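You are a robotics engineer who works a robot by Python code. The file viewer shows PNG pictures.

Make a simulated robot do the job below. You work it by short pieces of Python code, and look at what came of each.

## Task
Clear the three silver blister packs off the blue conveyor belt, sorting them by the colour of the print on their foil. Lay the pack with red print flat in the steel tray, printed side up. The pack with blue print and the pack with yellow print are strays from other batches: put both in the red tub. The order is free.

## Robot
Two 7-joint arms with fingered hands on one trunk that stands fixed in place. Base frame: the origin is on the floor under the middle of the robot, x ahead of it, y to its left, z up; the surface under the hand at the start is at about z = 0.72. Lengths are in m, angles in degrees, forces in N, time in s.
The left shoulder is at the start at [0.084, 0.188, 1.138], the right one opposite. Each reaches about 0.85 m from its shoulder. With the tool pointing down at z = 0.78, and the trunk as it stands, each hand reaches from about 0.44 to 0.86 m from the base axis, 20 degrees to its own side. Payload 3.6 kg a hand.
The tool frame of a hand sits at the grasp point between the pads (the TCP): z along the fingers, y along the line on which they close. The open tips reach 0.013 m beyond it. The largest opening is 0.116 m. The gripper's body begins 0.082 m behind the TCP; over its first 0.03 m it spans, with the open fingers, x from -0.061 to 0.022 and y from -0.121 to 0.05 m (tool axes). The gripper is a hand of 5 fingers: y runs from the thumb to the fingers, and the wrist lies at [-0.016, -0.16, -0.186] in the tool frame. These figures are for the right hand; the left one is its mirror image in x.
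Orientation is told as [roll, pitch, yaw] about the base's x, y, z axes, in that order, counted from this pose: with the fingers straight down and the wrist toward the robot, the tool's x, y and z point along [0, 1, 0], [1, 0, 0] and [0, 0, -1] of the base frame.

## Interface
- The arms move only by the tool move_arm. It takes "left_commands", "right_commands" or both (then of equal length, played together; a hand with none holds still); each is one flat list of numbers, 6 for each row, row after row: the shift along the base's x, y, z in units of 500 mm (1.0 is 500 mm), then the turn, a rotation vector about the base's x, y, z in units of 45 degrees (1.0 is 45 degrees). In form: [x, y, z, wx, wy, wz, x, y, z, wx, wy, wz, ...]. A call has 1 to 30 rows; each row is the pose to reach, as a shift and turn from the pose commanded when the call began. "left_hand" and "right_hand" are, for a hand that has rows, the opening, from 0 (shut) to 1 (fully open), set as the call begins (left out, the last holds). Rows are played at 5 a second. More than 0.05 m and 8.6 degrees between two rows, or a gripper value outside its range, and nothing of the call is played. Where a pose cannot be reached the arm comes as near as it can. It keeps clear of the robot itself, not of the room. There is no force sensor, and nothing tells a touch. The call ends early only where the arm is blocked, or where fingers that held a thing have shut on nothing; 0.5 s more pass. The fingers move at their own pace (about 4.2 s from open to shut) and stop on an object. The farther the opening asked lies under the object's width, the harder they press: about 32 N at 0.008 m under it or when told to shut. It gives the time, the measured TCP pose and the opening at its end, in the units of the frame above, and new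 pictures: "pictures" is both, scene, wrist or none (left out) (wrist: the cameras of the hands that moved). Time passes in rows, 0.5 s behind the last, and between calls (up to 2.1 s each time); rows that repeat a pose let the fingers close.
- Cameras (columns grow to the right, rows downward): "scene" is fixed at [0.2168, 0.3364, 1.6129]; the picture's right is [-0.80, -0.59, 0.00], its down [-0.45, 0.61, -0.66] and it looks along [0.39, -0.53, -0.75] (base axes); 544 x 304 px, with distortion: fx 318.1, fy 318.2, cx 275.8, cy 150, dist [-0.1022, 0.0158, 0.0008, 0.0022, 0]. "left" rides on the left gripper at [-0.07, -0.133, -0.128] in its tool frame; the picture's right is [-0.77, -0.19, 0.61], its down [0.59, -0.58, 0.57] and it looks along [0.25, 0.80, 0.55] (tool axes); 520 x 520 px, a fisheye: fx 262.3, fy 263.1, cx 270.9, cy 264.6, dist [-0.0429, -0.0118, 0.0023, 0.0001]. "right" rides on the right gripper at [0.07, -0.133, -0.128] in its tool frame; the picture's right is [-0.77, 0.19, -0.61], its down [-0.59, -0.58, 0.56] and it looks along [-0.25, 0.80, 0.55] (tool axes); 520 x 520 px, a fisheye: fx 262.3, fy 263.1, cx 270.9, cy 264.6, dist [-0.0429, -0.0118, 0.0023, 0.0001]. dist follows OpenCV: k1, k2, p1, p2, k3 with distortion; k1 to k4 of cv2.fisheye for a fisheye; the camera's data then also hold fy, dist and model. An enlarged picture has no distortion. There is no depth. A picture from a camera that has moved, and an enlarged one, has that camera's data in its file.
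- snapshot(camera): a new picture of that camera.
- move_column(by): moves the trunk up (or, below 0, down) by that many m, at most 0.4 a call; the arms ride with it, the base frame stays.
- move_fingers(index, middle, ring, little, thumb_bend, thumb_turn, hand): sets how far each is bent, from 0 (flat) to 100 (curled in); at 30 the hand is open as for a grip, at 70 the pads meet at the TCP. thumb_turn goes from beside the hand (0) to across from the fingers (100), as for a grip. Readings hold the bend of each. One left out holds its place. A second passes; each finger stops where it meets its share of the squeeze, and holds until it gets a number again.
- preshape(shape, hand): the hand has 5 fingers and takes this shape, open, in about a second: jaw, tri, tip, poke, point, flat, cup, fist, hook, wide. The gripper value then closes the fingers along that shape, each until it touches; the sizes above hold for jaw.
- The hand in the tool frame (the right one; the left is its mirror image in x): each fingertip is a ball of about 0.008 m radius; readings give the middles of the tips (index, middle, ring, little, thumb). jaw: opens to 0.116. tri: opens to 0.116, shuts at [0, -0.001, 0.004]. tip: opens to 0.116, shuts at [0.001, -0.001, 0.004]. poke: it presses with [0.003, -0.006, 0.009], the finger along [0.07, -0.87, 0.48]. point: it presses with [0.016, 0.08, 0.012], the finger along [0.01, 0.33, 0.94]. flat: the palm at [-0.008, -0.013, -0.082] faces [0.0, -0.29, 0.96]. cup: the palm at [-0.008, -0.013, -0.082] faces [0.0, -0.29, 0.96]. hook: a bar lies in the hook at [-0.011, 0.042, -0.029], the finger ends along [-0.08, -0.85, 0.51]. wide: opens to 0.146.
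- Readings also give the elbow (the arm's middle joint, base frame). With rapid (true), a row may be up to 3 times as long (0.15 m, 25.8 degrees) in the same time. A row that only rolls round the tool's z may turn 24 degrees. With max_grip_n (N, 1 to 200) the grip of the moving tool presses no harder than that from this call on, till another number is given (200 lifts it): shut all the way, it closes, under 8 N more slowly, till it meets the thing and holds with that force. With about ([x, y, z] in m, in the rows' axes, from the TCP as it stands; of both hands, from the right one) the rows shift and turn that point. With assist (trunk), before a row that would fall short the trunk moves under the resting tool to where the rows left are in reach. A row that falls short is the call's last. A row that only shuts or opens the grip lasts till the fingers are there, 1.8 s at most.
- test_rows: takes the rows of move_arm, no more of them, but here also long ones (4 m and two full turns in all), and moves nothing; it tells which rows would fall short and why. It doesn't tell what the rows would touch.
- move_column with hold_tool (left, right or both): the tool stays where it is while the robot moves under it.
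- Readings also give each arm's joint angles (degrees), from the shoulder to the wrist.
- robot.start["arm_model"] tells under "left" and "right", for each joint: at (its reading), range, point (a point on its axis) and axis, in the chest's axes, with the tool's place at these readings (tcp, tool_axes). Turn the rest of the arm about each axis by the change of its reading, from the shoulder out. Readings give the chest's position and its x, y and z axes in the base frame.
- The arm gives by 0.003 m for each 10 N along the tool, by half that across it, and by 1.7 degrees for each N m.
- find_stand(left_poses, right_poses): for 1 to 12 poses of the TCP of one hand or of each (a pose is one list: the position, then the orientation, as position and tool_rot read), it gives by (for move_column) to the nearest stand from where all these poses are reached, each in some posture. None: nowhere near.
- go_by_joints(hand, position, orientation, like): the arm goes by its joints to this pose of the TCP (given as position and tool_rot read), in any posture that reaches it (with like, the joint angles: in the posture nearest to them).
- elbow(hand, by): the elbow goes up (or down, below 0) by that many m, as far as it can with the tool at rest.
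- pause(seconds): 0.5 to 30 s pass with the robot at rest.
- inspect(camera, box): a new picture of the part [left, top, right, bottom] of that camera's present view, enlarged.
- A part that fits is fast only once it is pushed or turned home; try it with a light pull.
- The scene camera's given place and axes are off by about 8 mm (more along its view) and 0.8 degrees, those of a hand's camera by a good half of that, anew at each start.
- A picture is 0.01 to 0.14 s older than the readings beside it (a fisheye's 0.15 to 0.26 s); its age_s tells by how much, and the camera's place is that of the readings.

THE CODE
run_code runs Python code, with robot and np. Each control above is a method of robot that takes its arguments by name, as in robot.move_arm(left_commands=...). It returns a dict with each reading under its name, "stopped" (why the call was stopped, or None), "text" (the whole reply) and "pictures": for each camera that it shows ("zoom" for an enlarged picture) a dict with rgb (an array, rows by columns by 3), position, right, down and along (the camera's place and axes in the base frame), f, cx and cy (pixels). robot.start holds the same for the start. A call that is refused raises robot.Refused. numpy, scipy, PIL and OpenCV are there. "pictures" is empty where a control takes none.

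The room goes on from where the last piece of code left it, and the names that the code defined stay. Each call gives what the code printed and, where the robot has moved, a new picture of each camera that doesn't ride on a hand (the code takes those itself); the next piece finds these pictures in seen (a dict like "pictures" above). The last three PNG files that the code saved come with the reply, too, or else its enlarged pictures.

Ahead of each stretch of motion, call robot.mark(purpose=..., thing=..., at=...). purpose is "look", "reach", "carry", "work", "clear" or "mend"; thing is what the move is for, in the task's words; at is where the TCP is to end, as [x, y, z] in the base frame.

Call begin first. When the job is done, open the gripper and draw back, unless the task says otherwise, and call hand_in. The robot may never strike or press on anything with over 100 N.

Request:
begin()

```text
The code runs in /workdir/runs/start0.
t: 0.0
left_position: [0.5379, 0.1267, 1.1422]
left_tool_rot: [0.0, 0.1, 0.0]
left_opening: 0.1157
left_shape: jaw
left_bend: [30.0, 30.0, 30.0, 30.0, 30.0, 98.0]
left_fingertips: [[-0.009, 0.0657, 0.0043], [0.0104, 0.0659, 0.0044], [0.0284, 0.066, -0.0006], [0.0439, 0.066, -0.0196], [-0.0002, -0.0669, 0.0041]]
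left_joint angles: [80.2, 52.4, -21.2, 119.7, 56.3, -115.2, 57.8]
left_elbow: [0.3455, 0.3571, 1.1344]
right_position: [0.4915, -0.3398, 1.1385]
right_tool_rot: [0.0, 0.0, 0.0]
right_opening: 0.1159
right_shape: jaw
right_bend: [30.0, 30.0, 30.0, 30.0, 30.0, 98.0]
right_fingertips: [[0.0083, 0.0662, 0.0046], [-0.0103, 0.0658, 0.0049], [-0.0282, 0.0661, 0.0001], [-0.0433, 0.0656, -0.0195], [0.0004, -0.0671, 0.0043]]
right_joint angles: [41.4, 126.4, -18.1, 117.1, 104.1, -47.6, 32.6]
right_elbow: [0.0577, -0.4496, 1.3018]
trunk travel left (down, up): [-0.321, 0.442]
chest position: [0.043, -0.0008, 1.1273]
chest axes: [[0.99, -0.0002, -0.141], [0.0002, 1.0, 0.0001], [0.141, -0.0002, 0.99]]
at 0 s; pictures: scene
```

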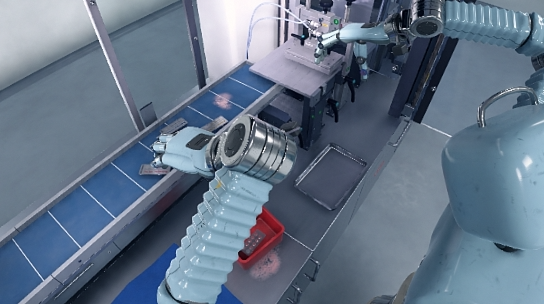

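```python
from PIL import Image
import cv2
def save(p,name,scale=1):
    im=Image.fromarray(np.asarray(p['rgb']).astype('uint8'))
    if scale!=1: im=im.resize((int(im.width*scale),int(im.height*scale)),Image.LANCZOS)
    im.save(name)
print(robot.start.keys())
print(robot.start['arm_model'])
s=robot.snapshot(camera='scene'); print(s['pictures'].keys()); S0=s['pictures']['scene']; print({k:v for k,v in S0.items() if k!='rgb'})
save(S0,'s.png',2.5)
L0=robot.snapshot(camera='left')['pictures']['left']; save(L0,'l.png',2)
R0=robot.snapshot(camera='right')['pictures']['right']; save(R0,'r.png',2)
print({k:v for k,v in L0.items() if k!='rgb'})
```

```text
dict_keys(['stopped', 'text', 't', 'left_position', 'left_tool_rot', 'left_opening', 'left_shape', 'left_bend', 'left_fingertips', 'left_joint angles', 'left_elbow', 'right_position', 'right_tool_rot', 'right_opening', 'right_shape', 'right_bend', 'right_fingertips', 'right_joint angles', 'right_elbow', 'trunk travel left (down, up)', 'chest position', 'chest axes', 'pictures', 'arm_model'])
{'left': {'at': [80.22, 52.42, -21.23, 119.69, 56.32, -115.17, 57.75], 'range': [[-66.0, 170.0], [-23.0, 147.0], [-147.0, 147.0], [2.0, 144.0], [-164.0, 164.0], [-115.0, 115.0], [-172.0, 172.0]], 'point': [[0.0196, 0.1247, 0.0001], [0.0394, 0.1878, 0.016], [0.1148, 0.2433, 0.0196], [0.3012, 0.3567, 0.05], [0.3192, 0.2933, 0.1207], [0.303, 0.1435, 0.2457], [0.3487, 0.1435, 0.215]], 'axis': [[0.0001, -0.9554, -0.2954], [0.1695, -0.2911, 0.9416], [-0.805, -0.5921, -0.0381], [0.4686, -0.5951, -0.6529], [0.0827, 0.7654, -0.6383], [-0.472, -0.534, -0.7015], [-0.8296, -0.0003, 0.5584]], 'slides': [False, False, False, False, False, False, False], 'tcp': [0.4877, 0.1273, 0.0836], 'tool_axes': [[-0.0005, 1.0, -0.0002], [0.9901, 0.0006, 0.1401],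 [0.1401, -0.0001, -0.9901]]}, 'right': {'at': [41.35, 126.39, -18.09, 117.14, 104.12, -47.56, 32.65], 'range': [[-66.0, 170.0], [-23.0, 147.0], [-147.0, 147.0], [2.0, 144.0], [-164.0, 164.0], [-115.0, 115.0], [-172.0, 172.0]], 'point': [[0.0196, -0.1244, 0.0001], [0.0329, -0.191, 0.0049], [0.0125, -0.2686, 0.0531], [-0.0085, -0.449, 0.1778], [0.0815, -0.4335, 0.2096], [0.259, -0.3554, 0.2368], [0.3046, -0.3553, 0.2061]], 'axis': [[-0.0001, -0.9553, 0.2957], [-0.7504, -0.1953, -0.6314], [-0.2175, -0.8292, 0.515], [-0.3603, 0.5585, 0.7472], [0.9065, 0.3988, 0.139], [0.3015, -0.8416, 0.4481], [0.8299, 0.0003, -0.5579]], 'slides': [False, False, False, False, False, False, False], 'tcp': [0.4437, -0.3391, 0.0749], 'tool_axes': [[-0.0007, 1.0, -0.0004], [0.99, 0.0007, 0.1407], [0.1407, -0.0003, -0.99]]}}
dict_keys(['scene'])
{'position': array([0.2168, 0.3364, 1.6129]), 'right': array([-0.8044, -0.5941,  0.    ]), 'down': array([-0.4485,  0.6072, -0.6558]), 'along': array([ 0.3897, -0.5275, -0.7549]), 'f': 318.1, 'cx': 275.8, 'cy': 150.0, 'fy': 318.2, 'dist': array([-0.1022,  0.0158,  0.0008,  0.0022,  0.    ]), 'model': 'radial', 'age_s': 0.044}
{'position': array([0.4042, 0.0569, 1.2687]), 'right': array([-0.1871, -0.7693, -0.6108]), 'down': array([-0.5775,  0.5892, -0.5652]), 'along': array([ 0.7947,  0.2471, -0.5545]), 'f': 262.3, 'cx': 270.9, 'cy': 264.6, 'fy': 263.1, 'dist': array([-0.0429, -0.0118,  0.0023,  0.0001]), 'model': 'fisheye', 'age_s': 0.202}
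at 0 s; pictures: s.png, l.png, r.png
```

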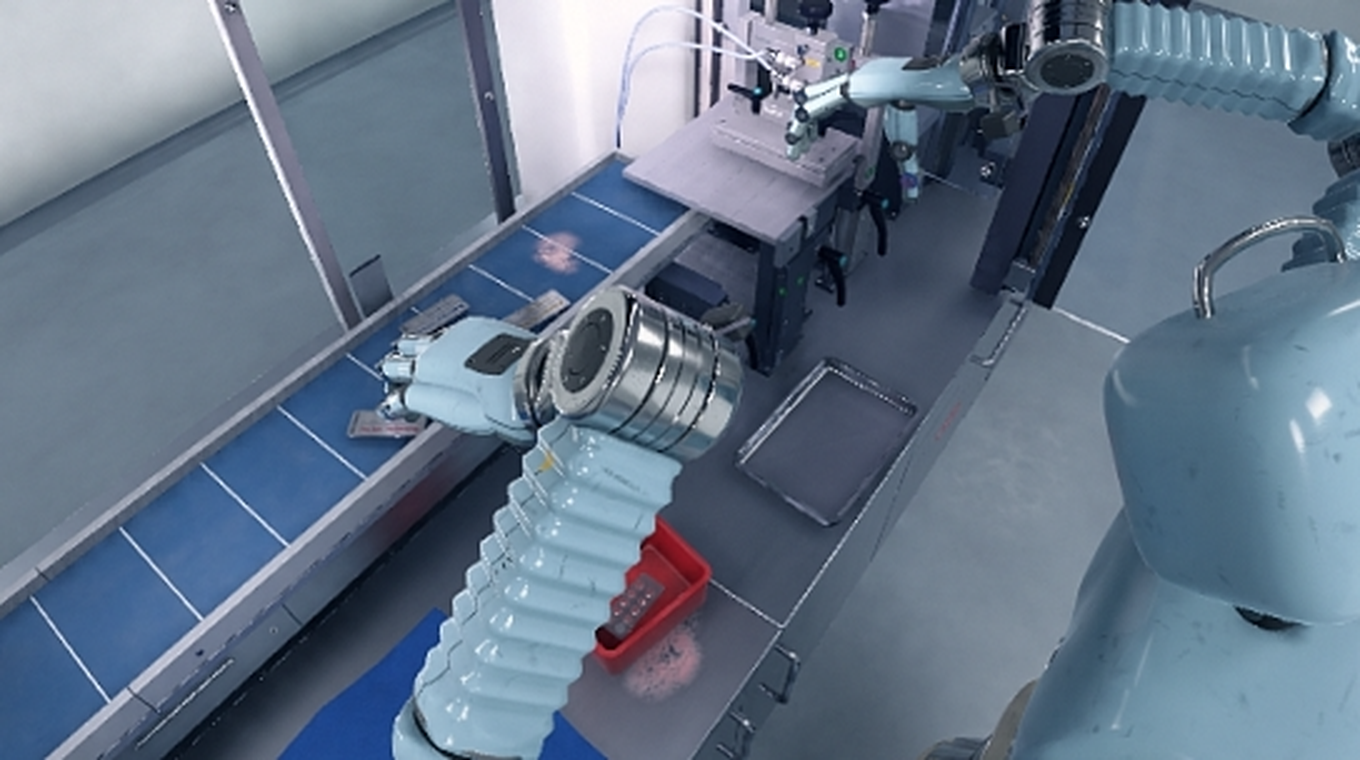

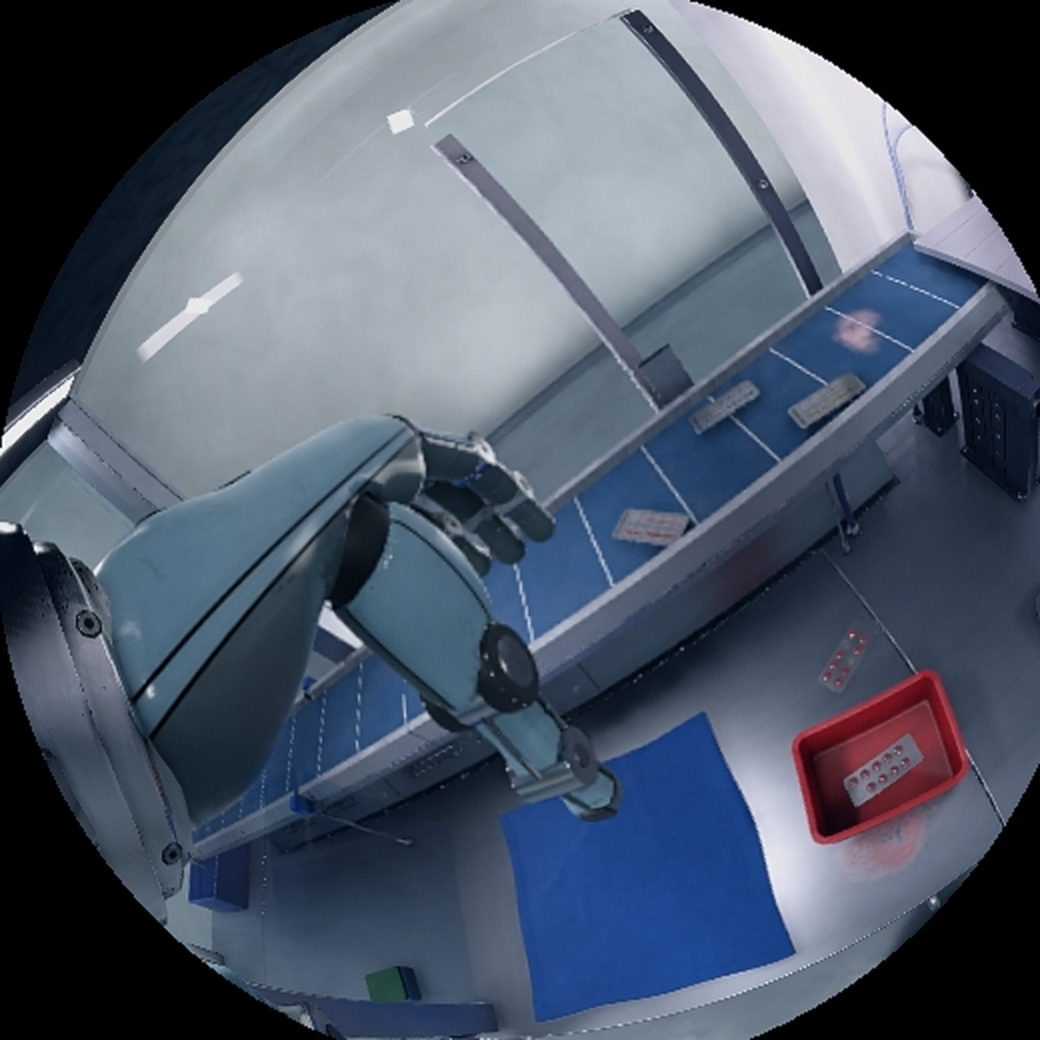

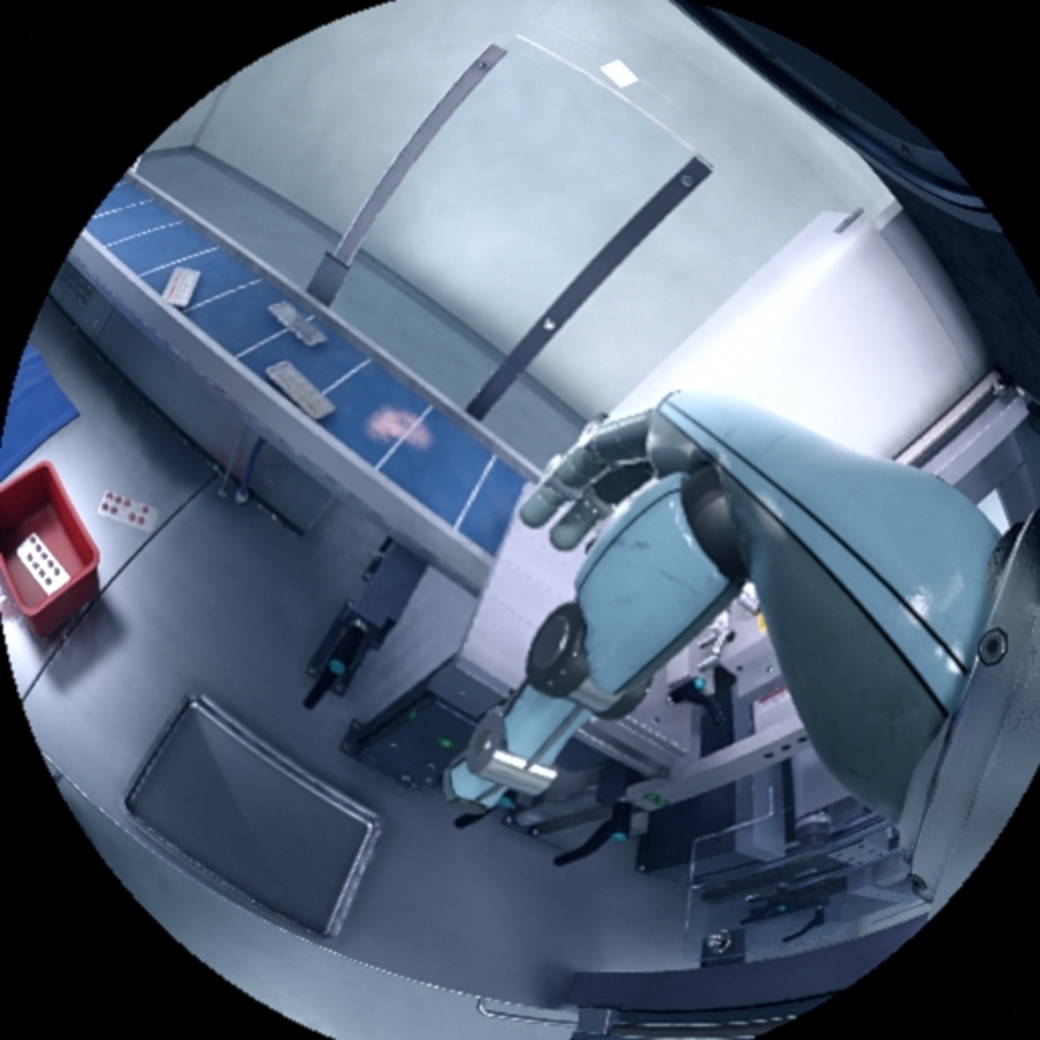

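```python
def zoom(cam,box,name=None,scale=1):
    r=robot.inspect(camera=cam,box=box); p=r['pictures']['zoom']
    if name: save(p,name,scale)
    return p
ZL1=zoom('left',[295,235,355,295],'a.png'); print({k:v for k,v in ZL1.items() if k!='rgb'},ZL1['rgb'].shape)
ZL2=zoom('left',[335,160,445,245],'b.png')
ZR1=zoom('right',[110,130,195,220],'c.png')
```

```text
{'position': array([0.4042, 0.0569, 1.2687]), 'right': array([-0.1871, -0.7693, -0.6108]), 'down': array([-0.5775,  0.5892, -0.5652]), 'along': array([ 0.7947,  0.2471, -0.5545]), 'f': 1939.9, 'cx': -155.2, 'cy': 256.8, 'age_s': 0.202} (520, 520, 3)
at 0 s; pictures: a.png, b.png, c.png
```

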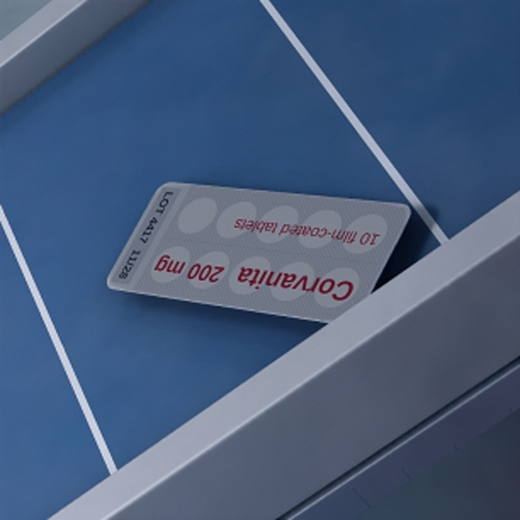

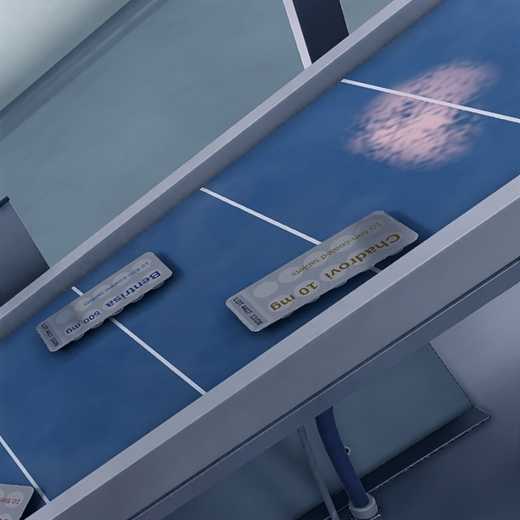

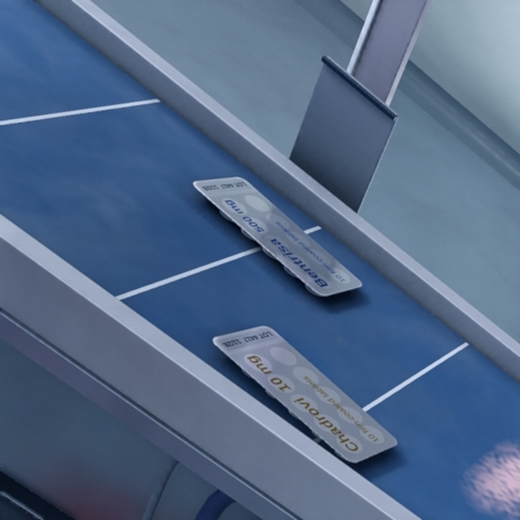

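```python
ZLb=zoom('left',[340,180,386,226],'a.png',2)
ZLy=zoom('left',[390,178,436,224],'b.png',2)
ZLr=zoom('left',[302,240,350,288],'c.png',2)
```

```text
at 0 s; pictures: a.png, b.png, c.png
```

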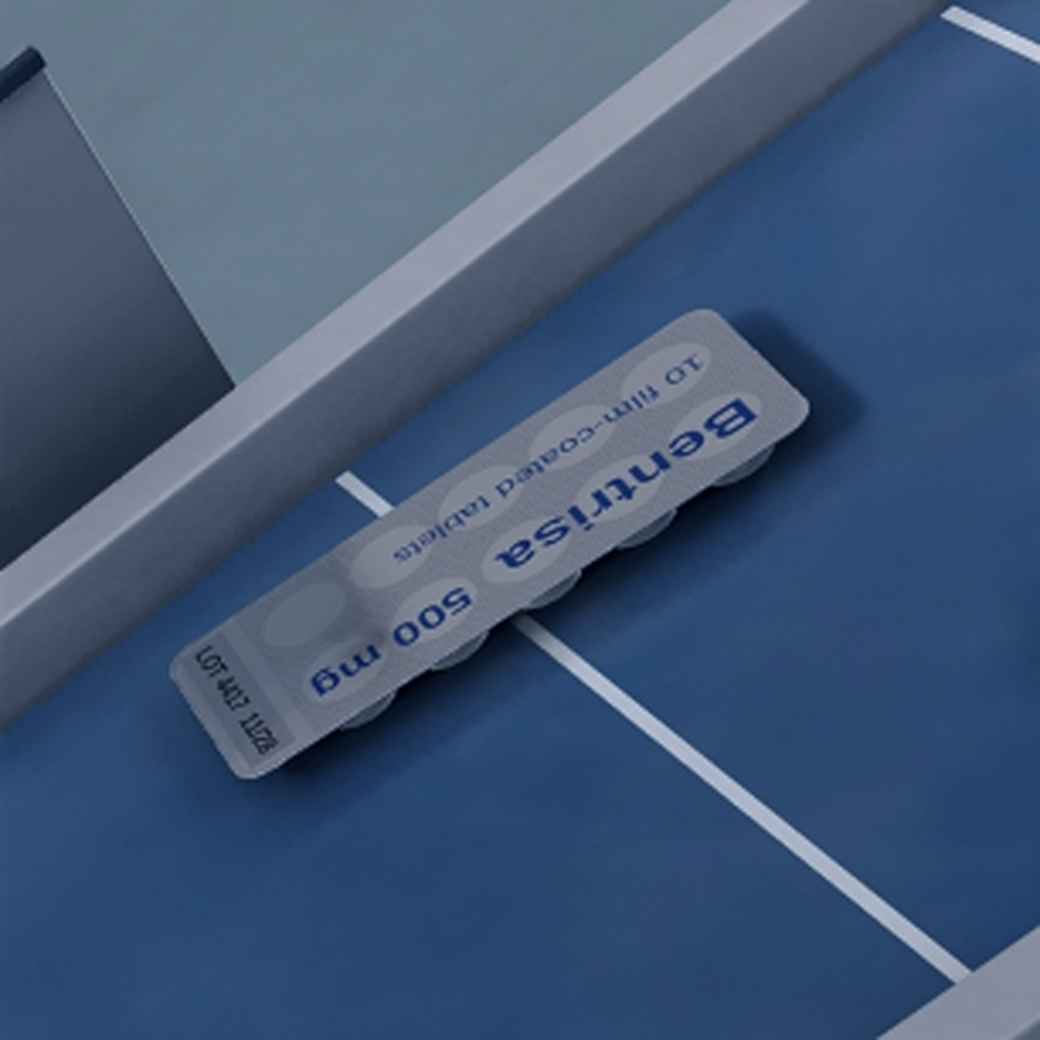

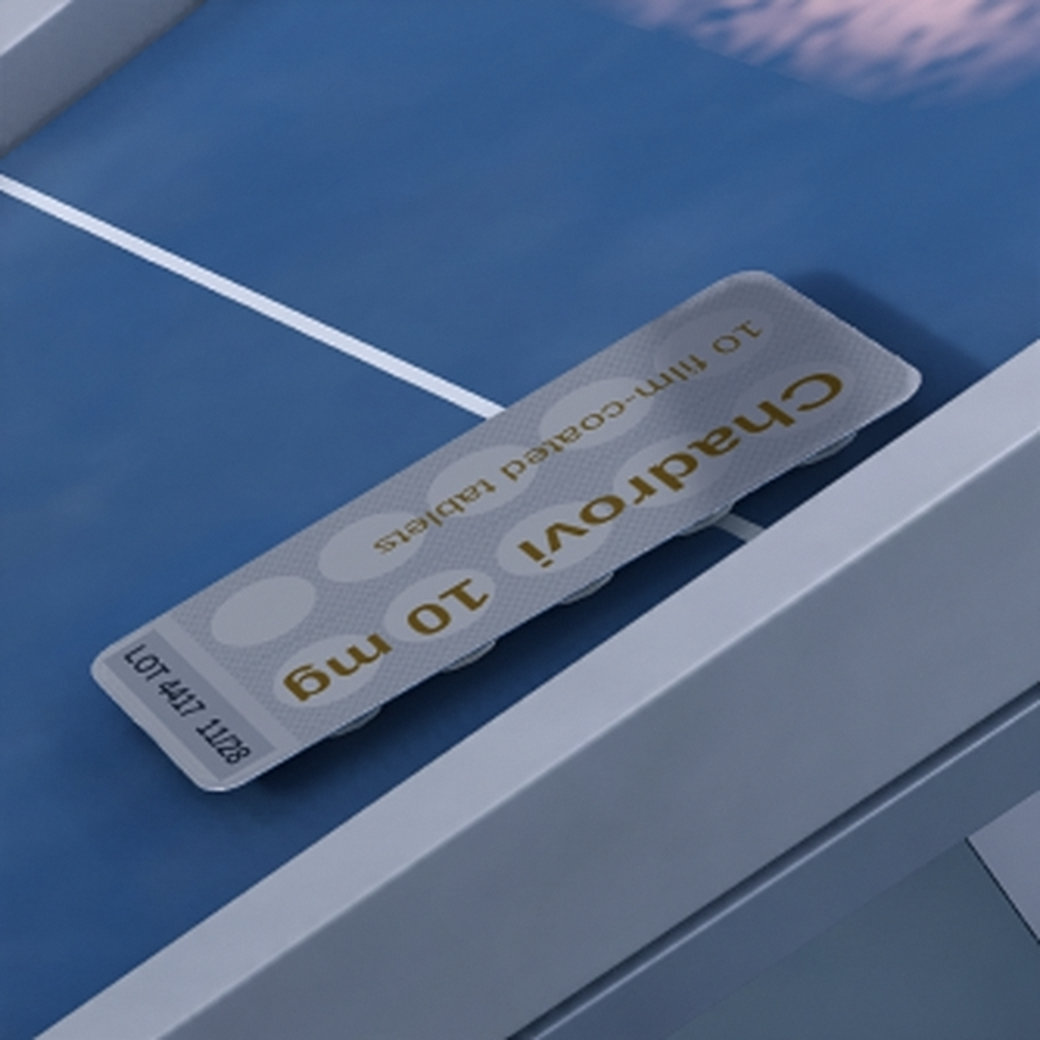

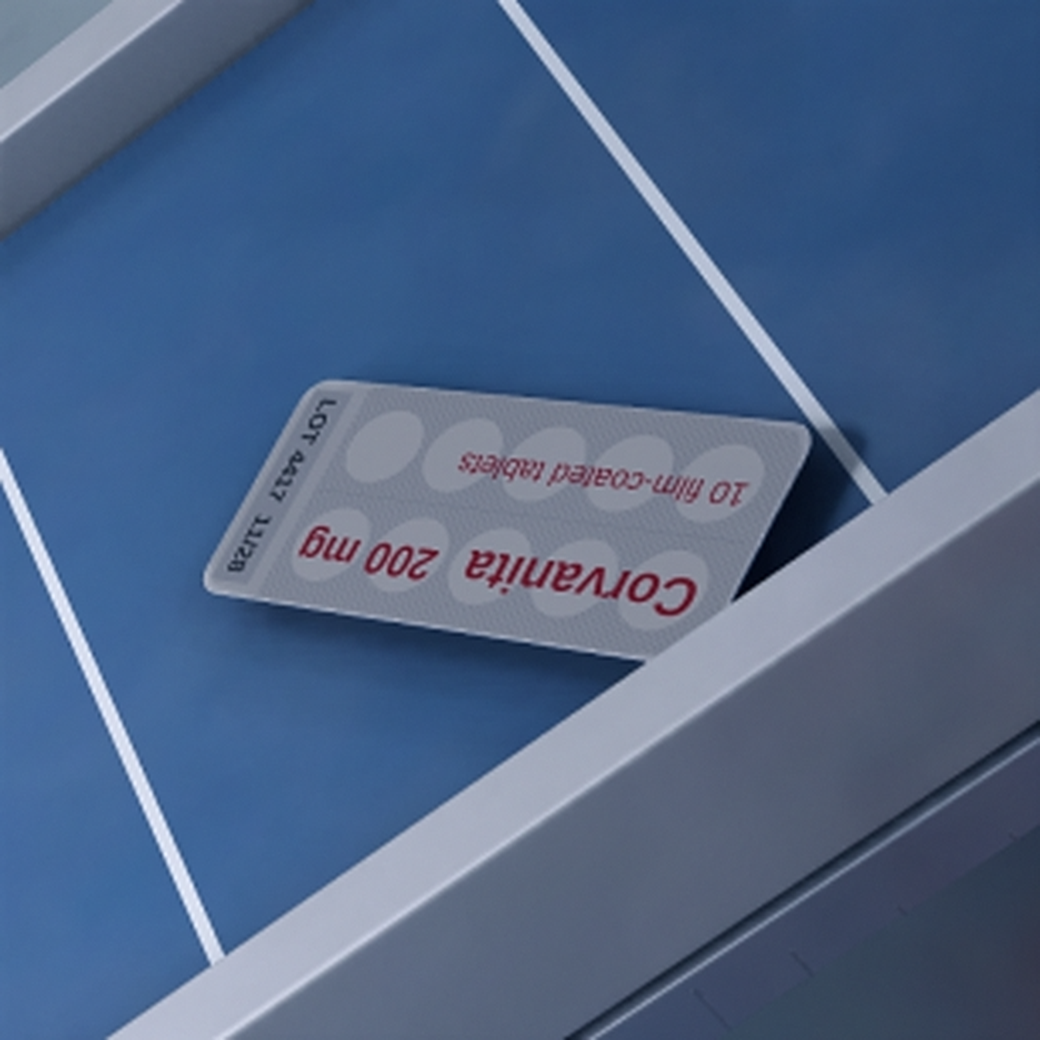

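```python
ZRb=zoom('right',[126,140,172,186],'a.png',2)
ZRy=zoom('right',[127,172,173,218],'b.png',2)
ZRr=zoom('right',[68,121,114,167],'c.png',2)
```

```text
at 0 s; pictures: a.png, b.png, c.png
```

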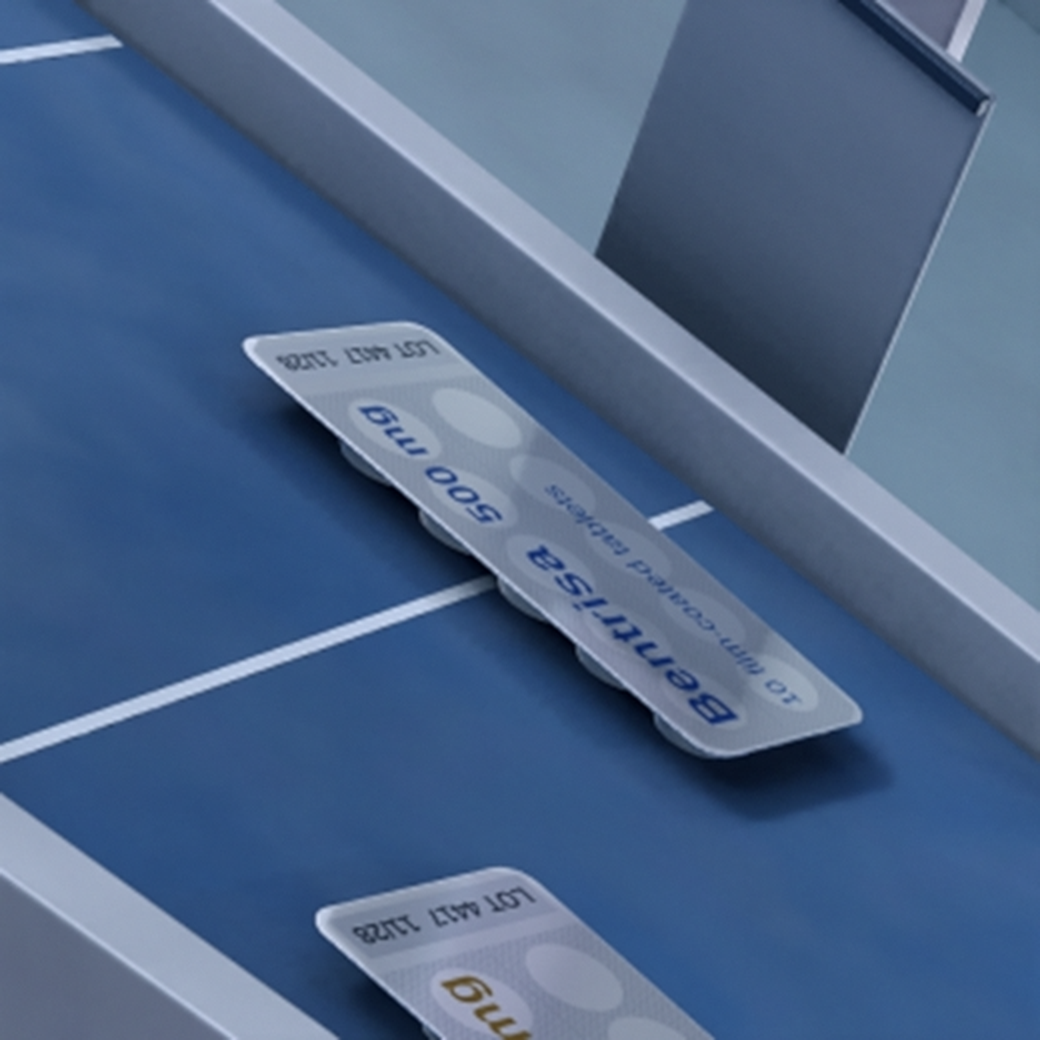

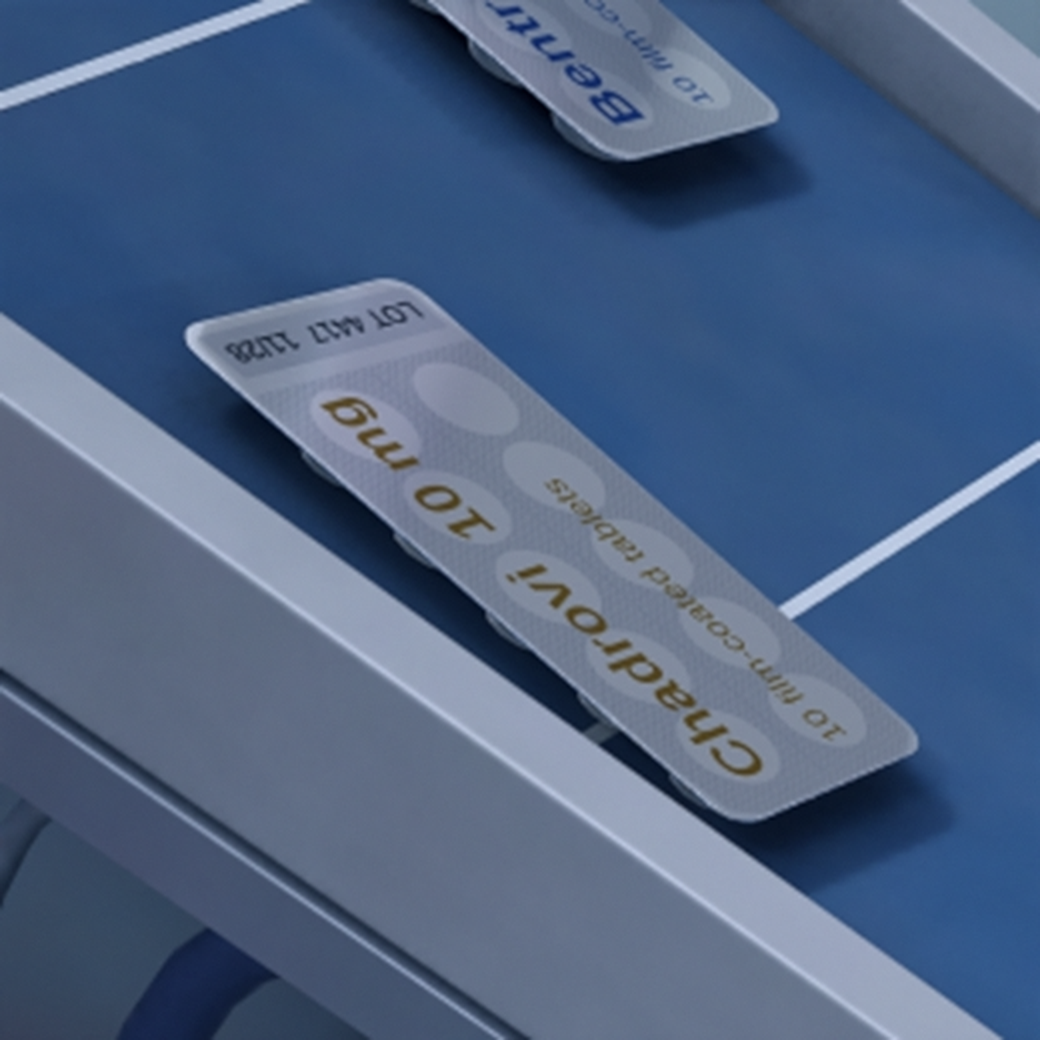

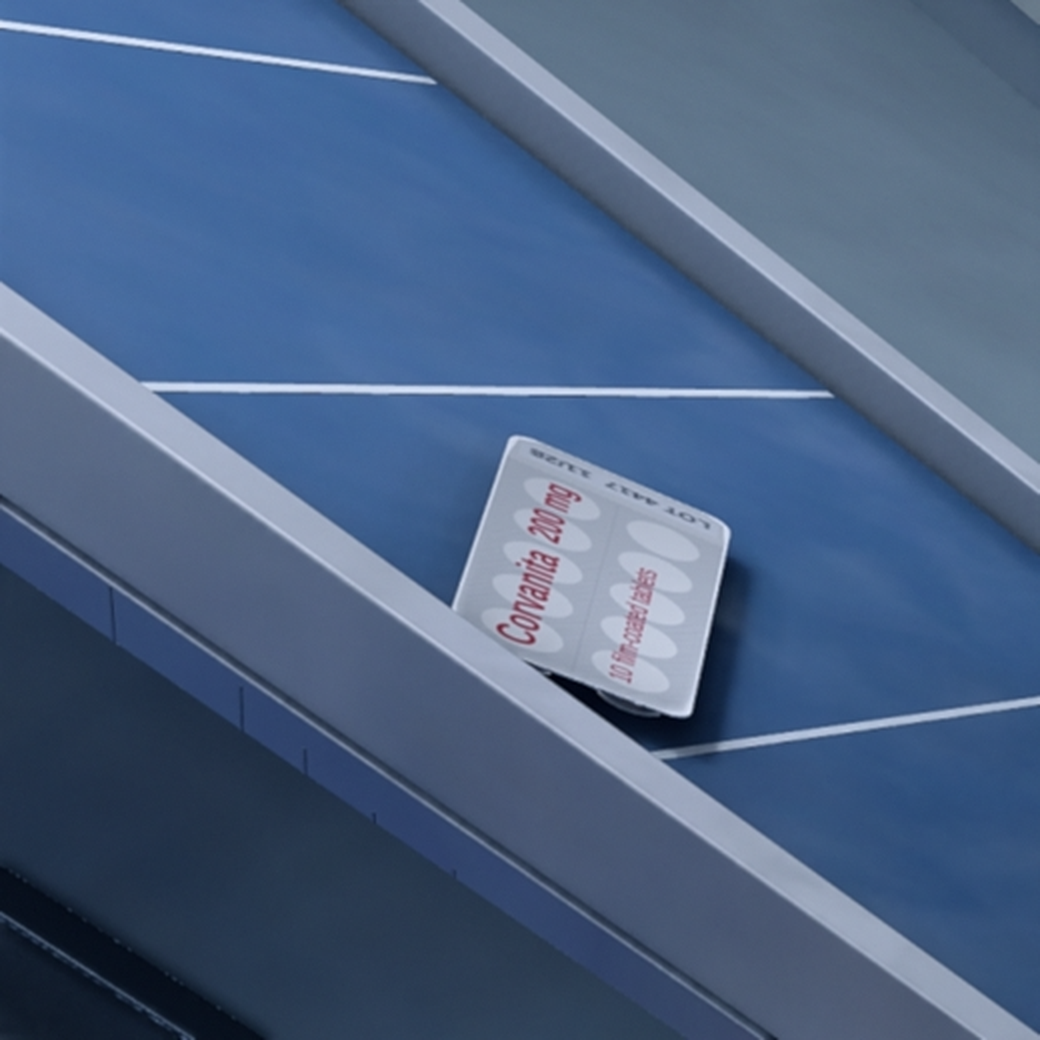

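```python
def ray(p,u,v):
    model=p.get('model')
    fx=p['f'];fy=p.get('fy',fx)
    K=np.array([[fx,0,p['cx']],[0,fy,p['cy']],[0,0,1.]])
    pt=np.array([[[u,v]]],float)
    if model=='fisheye': x,y=cv2.fisheye.undistortPoints(pt,K,np.array(p['dist'],float))[0,0]
    elif model=='radial': x,y=cv2.undistortPoints(pt,K,np.array(p['dist'],float))[0,0]
    else: x,y=(u-p['cx'])/fx,(v-p['cy'])/fy
    d=x*np.array(p['right'])+y*np.array(p['down'])+np.array(p['along'])
    return np.array(p['position']),d/np.linalg.norm(d)
def R2(p,u,v,s=2): return ray(p,(u+0.5)/s-0.5,(v+0.5)/s-0.5)
def tri(*rays):
    A=np.zeros((3,3));b=np.zeros(3)
    for o,d in rays:
        M=np.eye(3)-np.outer(d,d);A+=M;b+=M@o
    X=np.linalg.solve(A,b)
    return X,[np.linalg.norm(np.cross(X-o,d)) for o,d in rays]
def atz(r,z):
    o,d=r; return o+d*(z-o[2])/d[2]
def proj(p,X):
    X=np.atleast_2d(X)-p['position']
    c=np.stack([X@p['right'],X@p['down'],X@p['along']],1)
    fx=p['f'];fy=p.get('fy',fx)
    K=np.array([[fx,0,p['cx']],[0,fy,p['cy']],[0,0,1.]])
    m=p.get('model')
    if m=='fisheye': return cv2.fisheye.projectPoints(c[None],np.zeros(3),np.zeros(3),K,np.array(p['dist'],float))[0][0]
    if m=='radial': return cv2.projectPoints(c,np.zeros(3),np.zeros(3),K,np.array(p['dist'],float))[0][:,0]
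    return np.stack([c[:,0]/c[:,2]*fx+p['cx'],c[:,1]/c[:,2]*fy+p['cy']],1)
np.set_printoptions(precision=4,suppress=True)
pairs={
'b_LOTfar':(ZLb,(165,660),ZRb,(420,319)),
'b_LOTnear':(ZLb,(243,786),ZRb,(236,339)),
'b_Bnear':(ZLb,(817,410),ZRb,(712,764)),
'b_Bfar':(ZLb,(704,301),ZRb,(872,719)),
'y_LOTfar':(ZLy,(83,660),ZRy,(397,274)),
'y_LOTnear':(ZLy,(210,800),ZRy,(176,330)),
'y_Cnear':(ZLy,(932,379),ZRy,(742,831)),
'y_Cfar':(ZLy,(751,261),ZRy,(927,745)),
'r_LOTfar':(ZLr,(315,377),ZRr,(733,522)),
'r_LOTnear':(ZLr,(197,594),ZRr,(513,431)),
'r_Cfar':(ZLr,(818,424),ZRr,(691,720)),
'line_b_far':(ZLb,(341,477),ZRb,(708,508)),
}
P={}
for k,(a,ua,b,ub) in pairs.items():
    X,e=tri(R2(a,*ua),R2(b,*ub));P[k]=X;print(k,X,np.round(e,4))
for a,b in [('b_LOTfar','b_LOTnear'),('b_Bfar','b_Bnear'),('b_LOTfar','b_Bfar'),('b_LOTnear','b_Bnear'),('y_LOTfar','y_LOTnear'),('y_Cfar','y_Cnear'),('y_LOTfar','y_Cfar'),('y_LOTnear','y_Cnear'),('r_LOTfar','r_LOTnear'),('r_LOTfar','r_Cfar')]:
    print(a,b,np.linalg.norm(P[a]-P[b]))
ZS1=zoom('scene',[130,100,250,185],'a.png',2); print(ZS1['rgb'].shape)
ZS2=zoom('scene',[280,130,390,220],'b.png',2)
ZS3=zoom('scene',[220,195,310,285],'c.png',2)
```

```text
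b_LOTfar [ 0.8708 -0.0018  0.9445] [0.0023 0.0023]
b_LOTnear [0.8385 0.0027 0.9436] [0.0025 0.0025]
b_Bnear [ 0.8297 -0.0775  0.9426] [0.0019 0.0019]
b_Bfar [ 0.8631 -0.0816  0.9431] [0.0024 0.0024]
y_LOTfar [ 0.7824 -0.079   0.9432] [0.0018 0.0018]
y_LOTnear [ 0.7504 -0.0738  0.9417] [0.002 0.002]
y_Cnear [ 0.7393 -0.1545  0.9409] [0.0018 0.0018]
y_Cfar [ 0.7718 -0.1592  0.9419] [0.002 0.002]
r_LOTfar [0.8088 0.1069 0.9462] [0.0021 0.0021]
r_LOTnear [0.7879 0.1344 0.9455] [0.0019 0.0019]
r_Cfar [0.7476 0.0592 0.9445] [0.0017 0.0017]
line_b_far [ 0.8919 -0.0376  0.9365] [0.0024 0.0024]
b_LOTfar b_LOTnear 0.032612007652296035
b_Bfar b_Bnear 0.03371737988194777
b_LOTfar b_Bfar 0.08014232089291996
b_LOTnear b_Bnear 0.08067227704119928
y_LOTfar y_LOTnear 0.032448607973593974
y_Cfar y_Cnear 0.03289064532227486
y_LOTfar y_Cfar 0.0808994653960075
y_LOTnear y_Cnear 0.08151321674225809
r_LOTfar r_LOTnear 0.03450867052794813
r_LOTfar r_Cfar 0.07768019201498817
(307, 544, 3)
at 0 s; pictures: a.png, b.png, c.png
```

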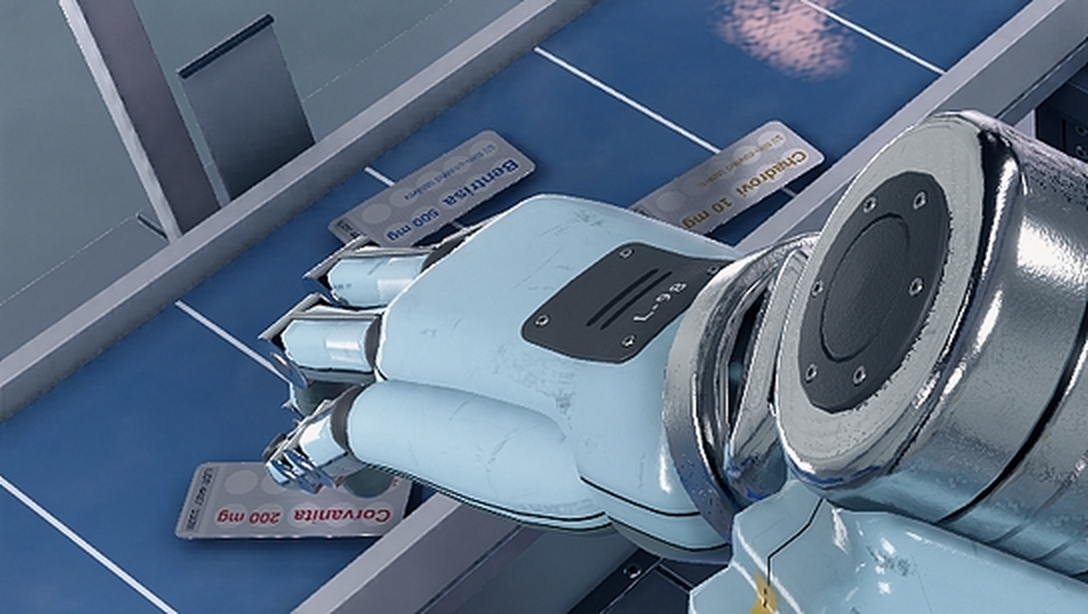

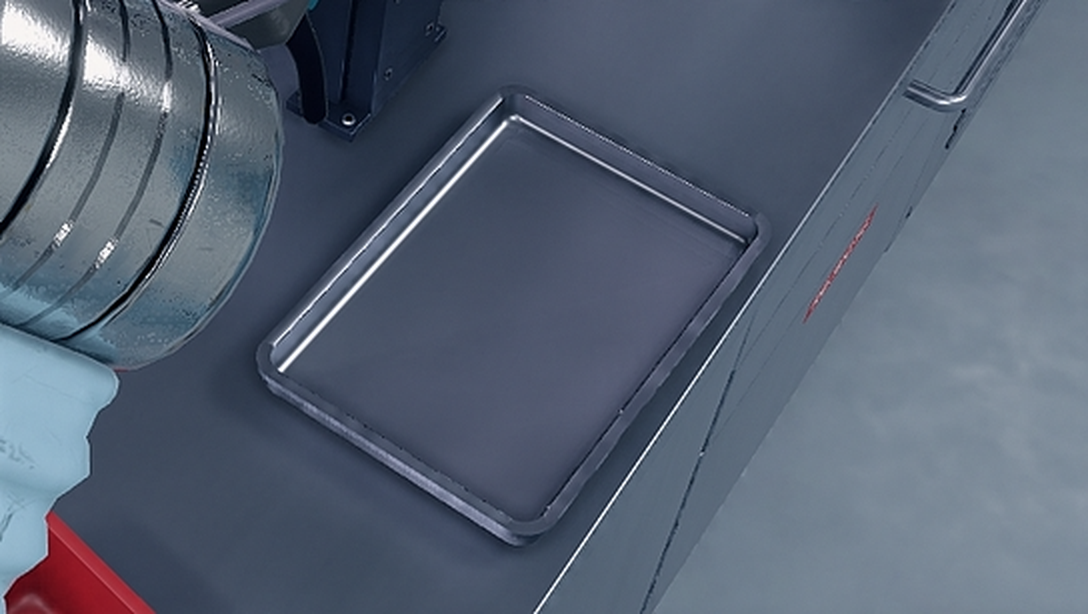

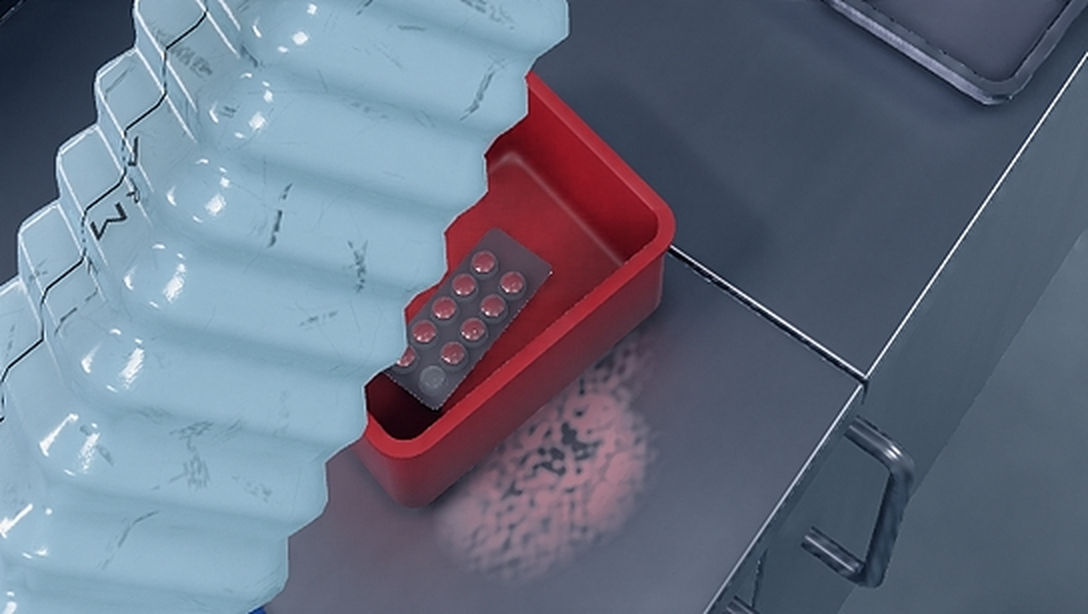

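```python
for k,uv in {'b_Bfar':(490,126),'b_Bnear':(538,167),'y_Cfar':(776,117),'y_Cnear':(829,159),'r_LOTfar':(196,461),'r_LOTnear':(173,539)}.items():
    a,ua,b,ub=pairs[k]
    print(k,tri(R2(a,*ua),R2(b,*ub),R2(ZS1,*uv)), atz(R2(ZS1,*uv),P[k][2]))
ZLt=zoom('left',[385,325,495,435],'a.png',2)
ZRt=zoom('right',[55,335,200,480],'b.png',2)
ZRu=zoom('right',[0,220,100,325],'c.png',2)
```

```text
b_Bfar (array([ 0.8838, -0.078 ,  0.9319]), [np.float64(0.010286903495804805), np.float64(0.0034030834643757673), np.float64(0.007784413249599072)]) [ 0.8799 -0.067   0.9431]
b_Bnear (array([ 0.8488, -0.0736,  0.9312]), [np.float64(0.010070059610559033), np.float64(0.003171226052038797), np.float64(0.0078017645821259664)]) [ 0.8446 -0.0619  0.9426]
y_Cfar (array([ 0.7862, -0.1578,  0.9326]), [np.float64(0.00917530335176562), np.float64(0.0019220078164484083), np.float64(0.0077662071349823)]) [ 0.7845 -0.1463  0.9419]
y_Cnear (array([ 0.7512, -0.1528,  0.9321]), [np.float64(0.008392487407470901), np.float64(0.0016045960215774647), np.float64(0.007130670572711359)]) [ 0.7488 -0.141   0.9409]
r_LOTfar (array([0.8332, 0.1197, 0.9311]), [np.float64(0.011189722807377978), np.float64(0.005310924732424826), np.float64(0.00782566114332398)]) [0.827  0.1288 0.9462]
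r_LOTnear (array([0.8111, 0.1484, 0.93  ]), [np.float64(0.010733444654477916), np.float64(0.005297992239064707), np.float64(0.0072751702507686715)]) [0.8043 0.157  0.9455]
at 0 s; pictures: a.png, b.png, c.png
```

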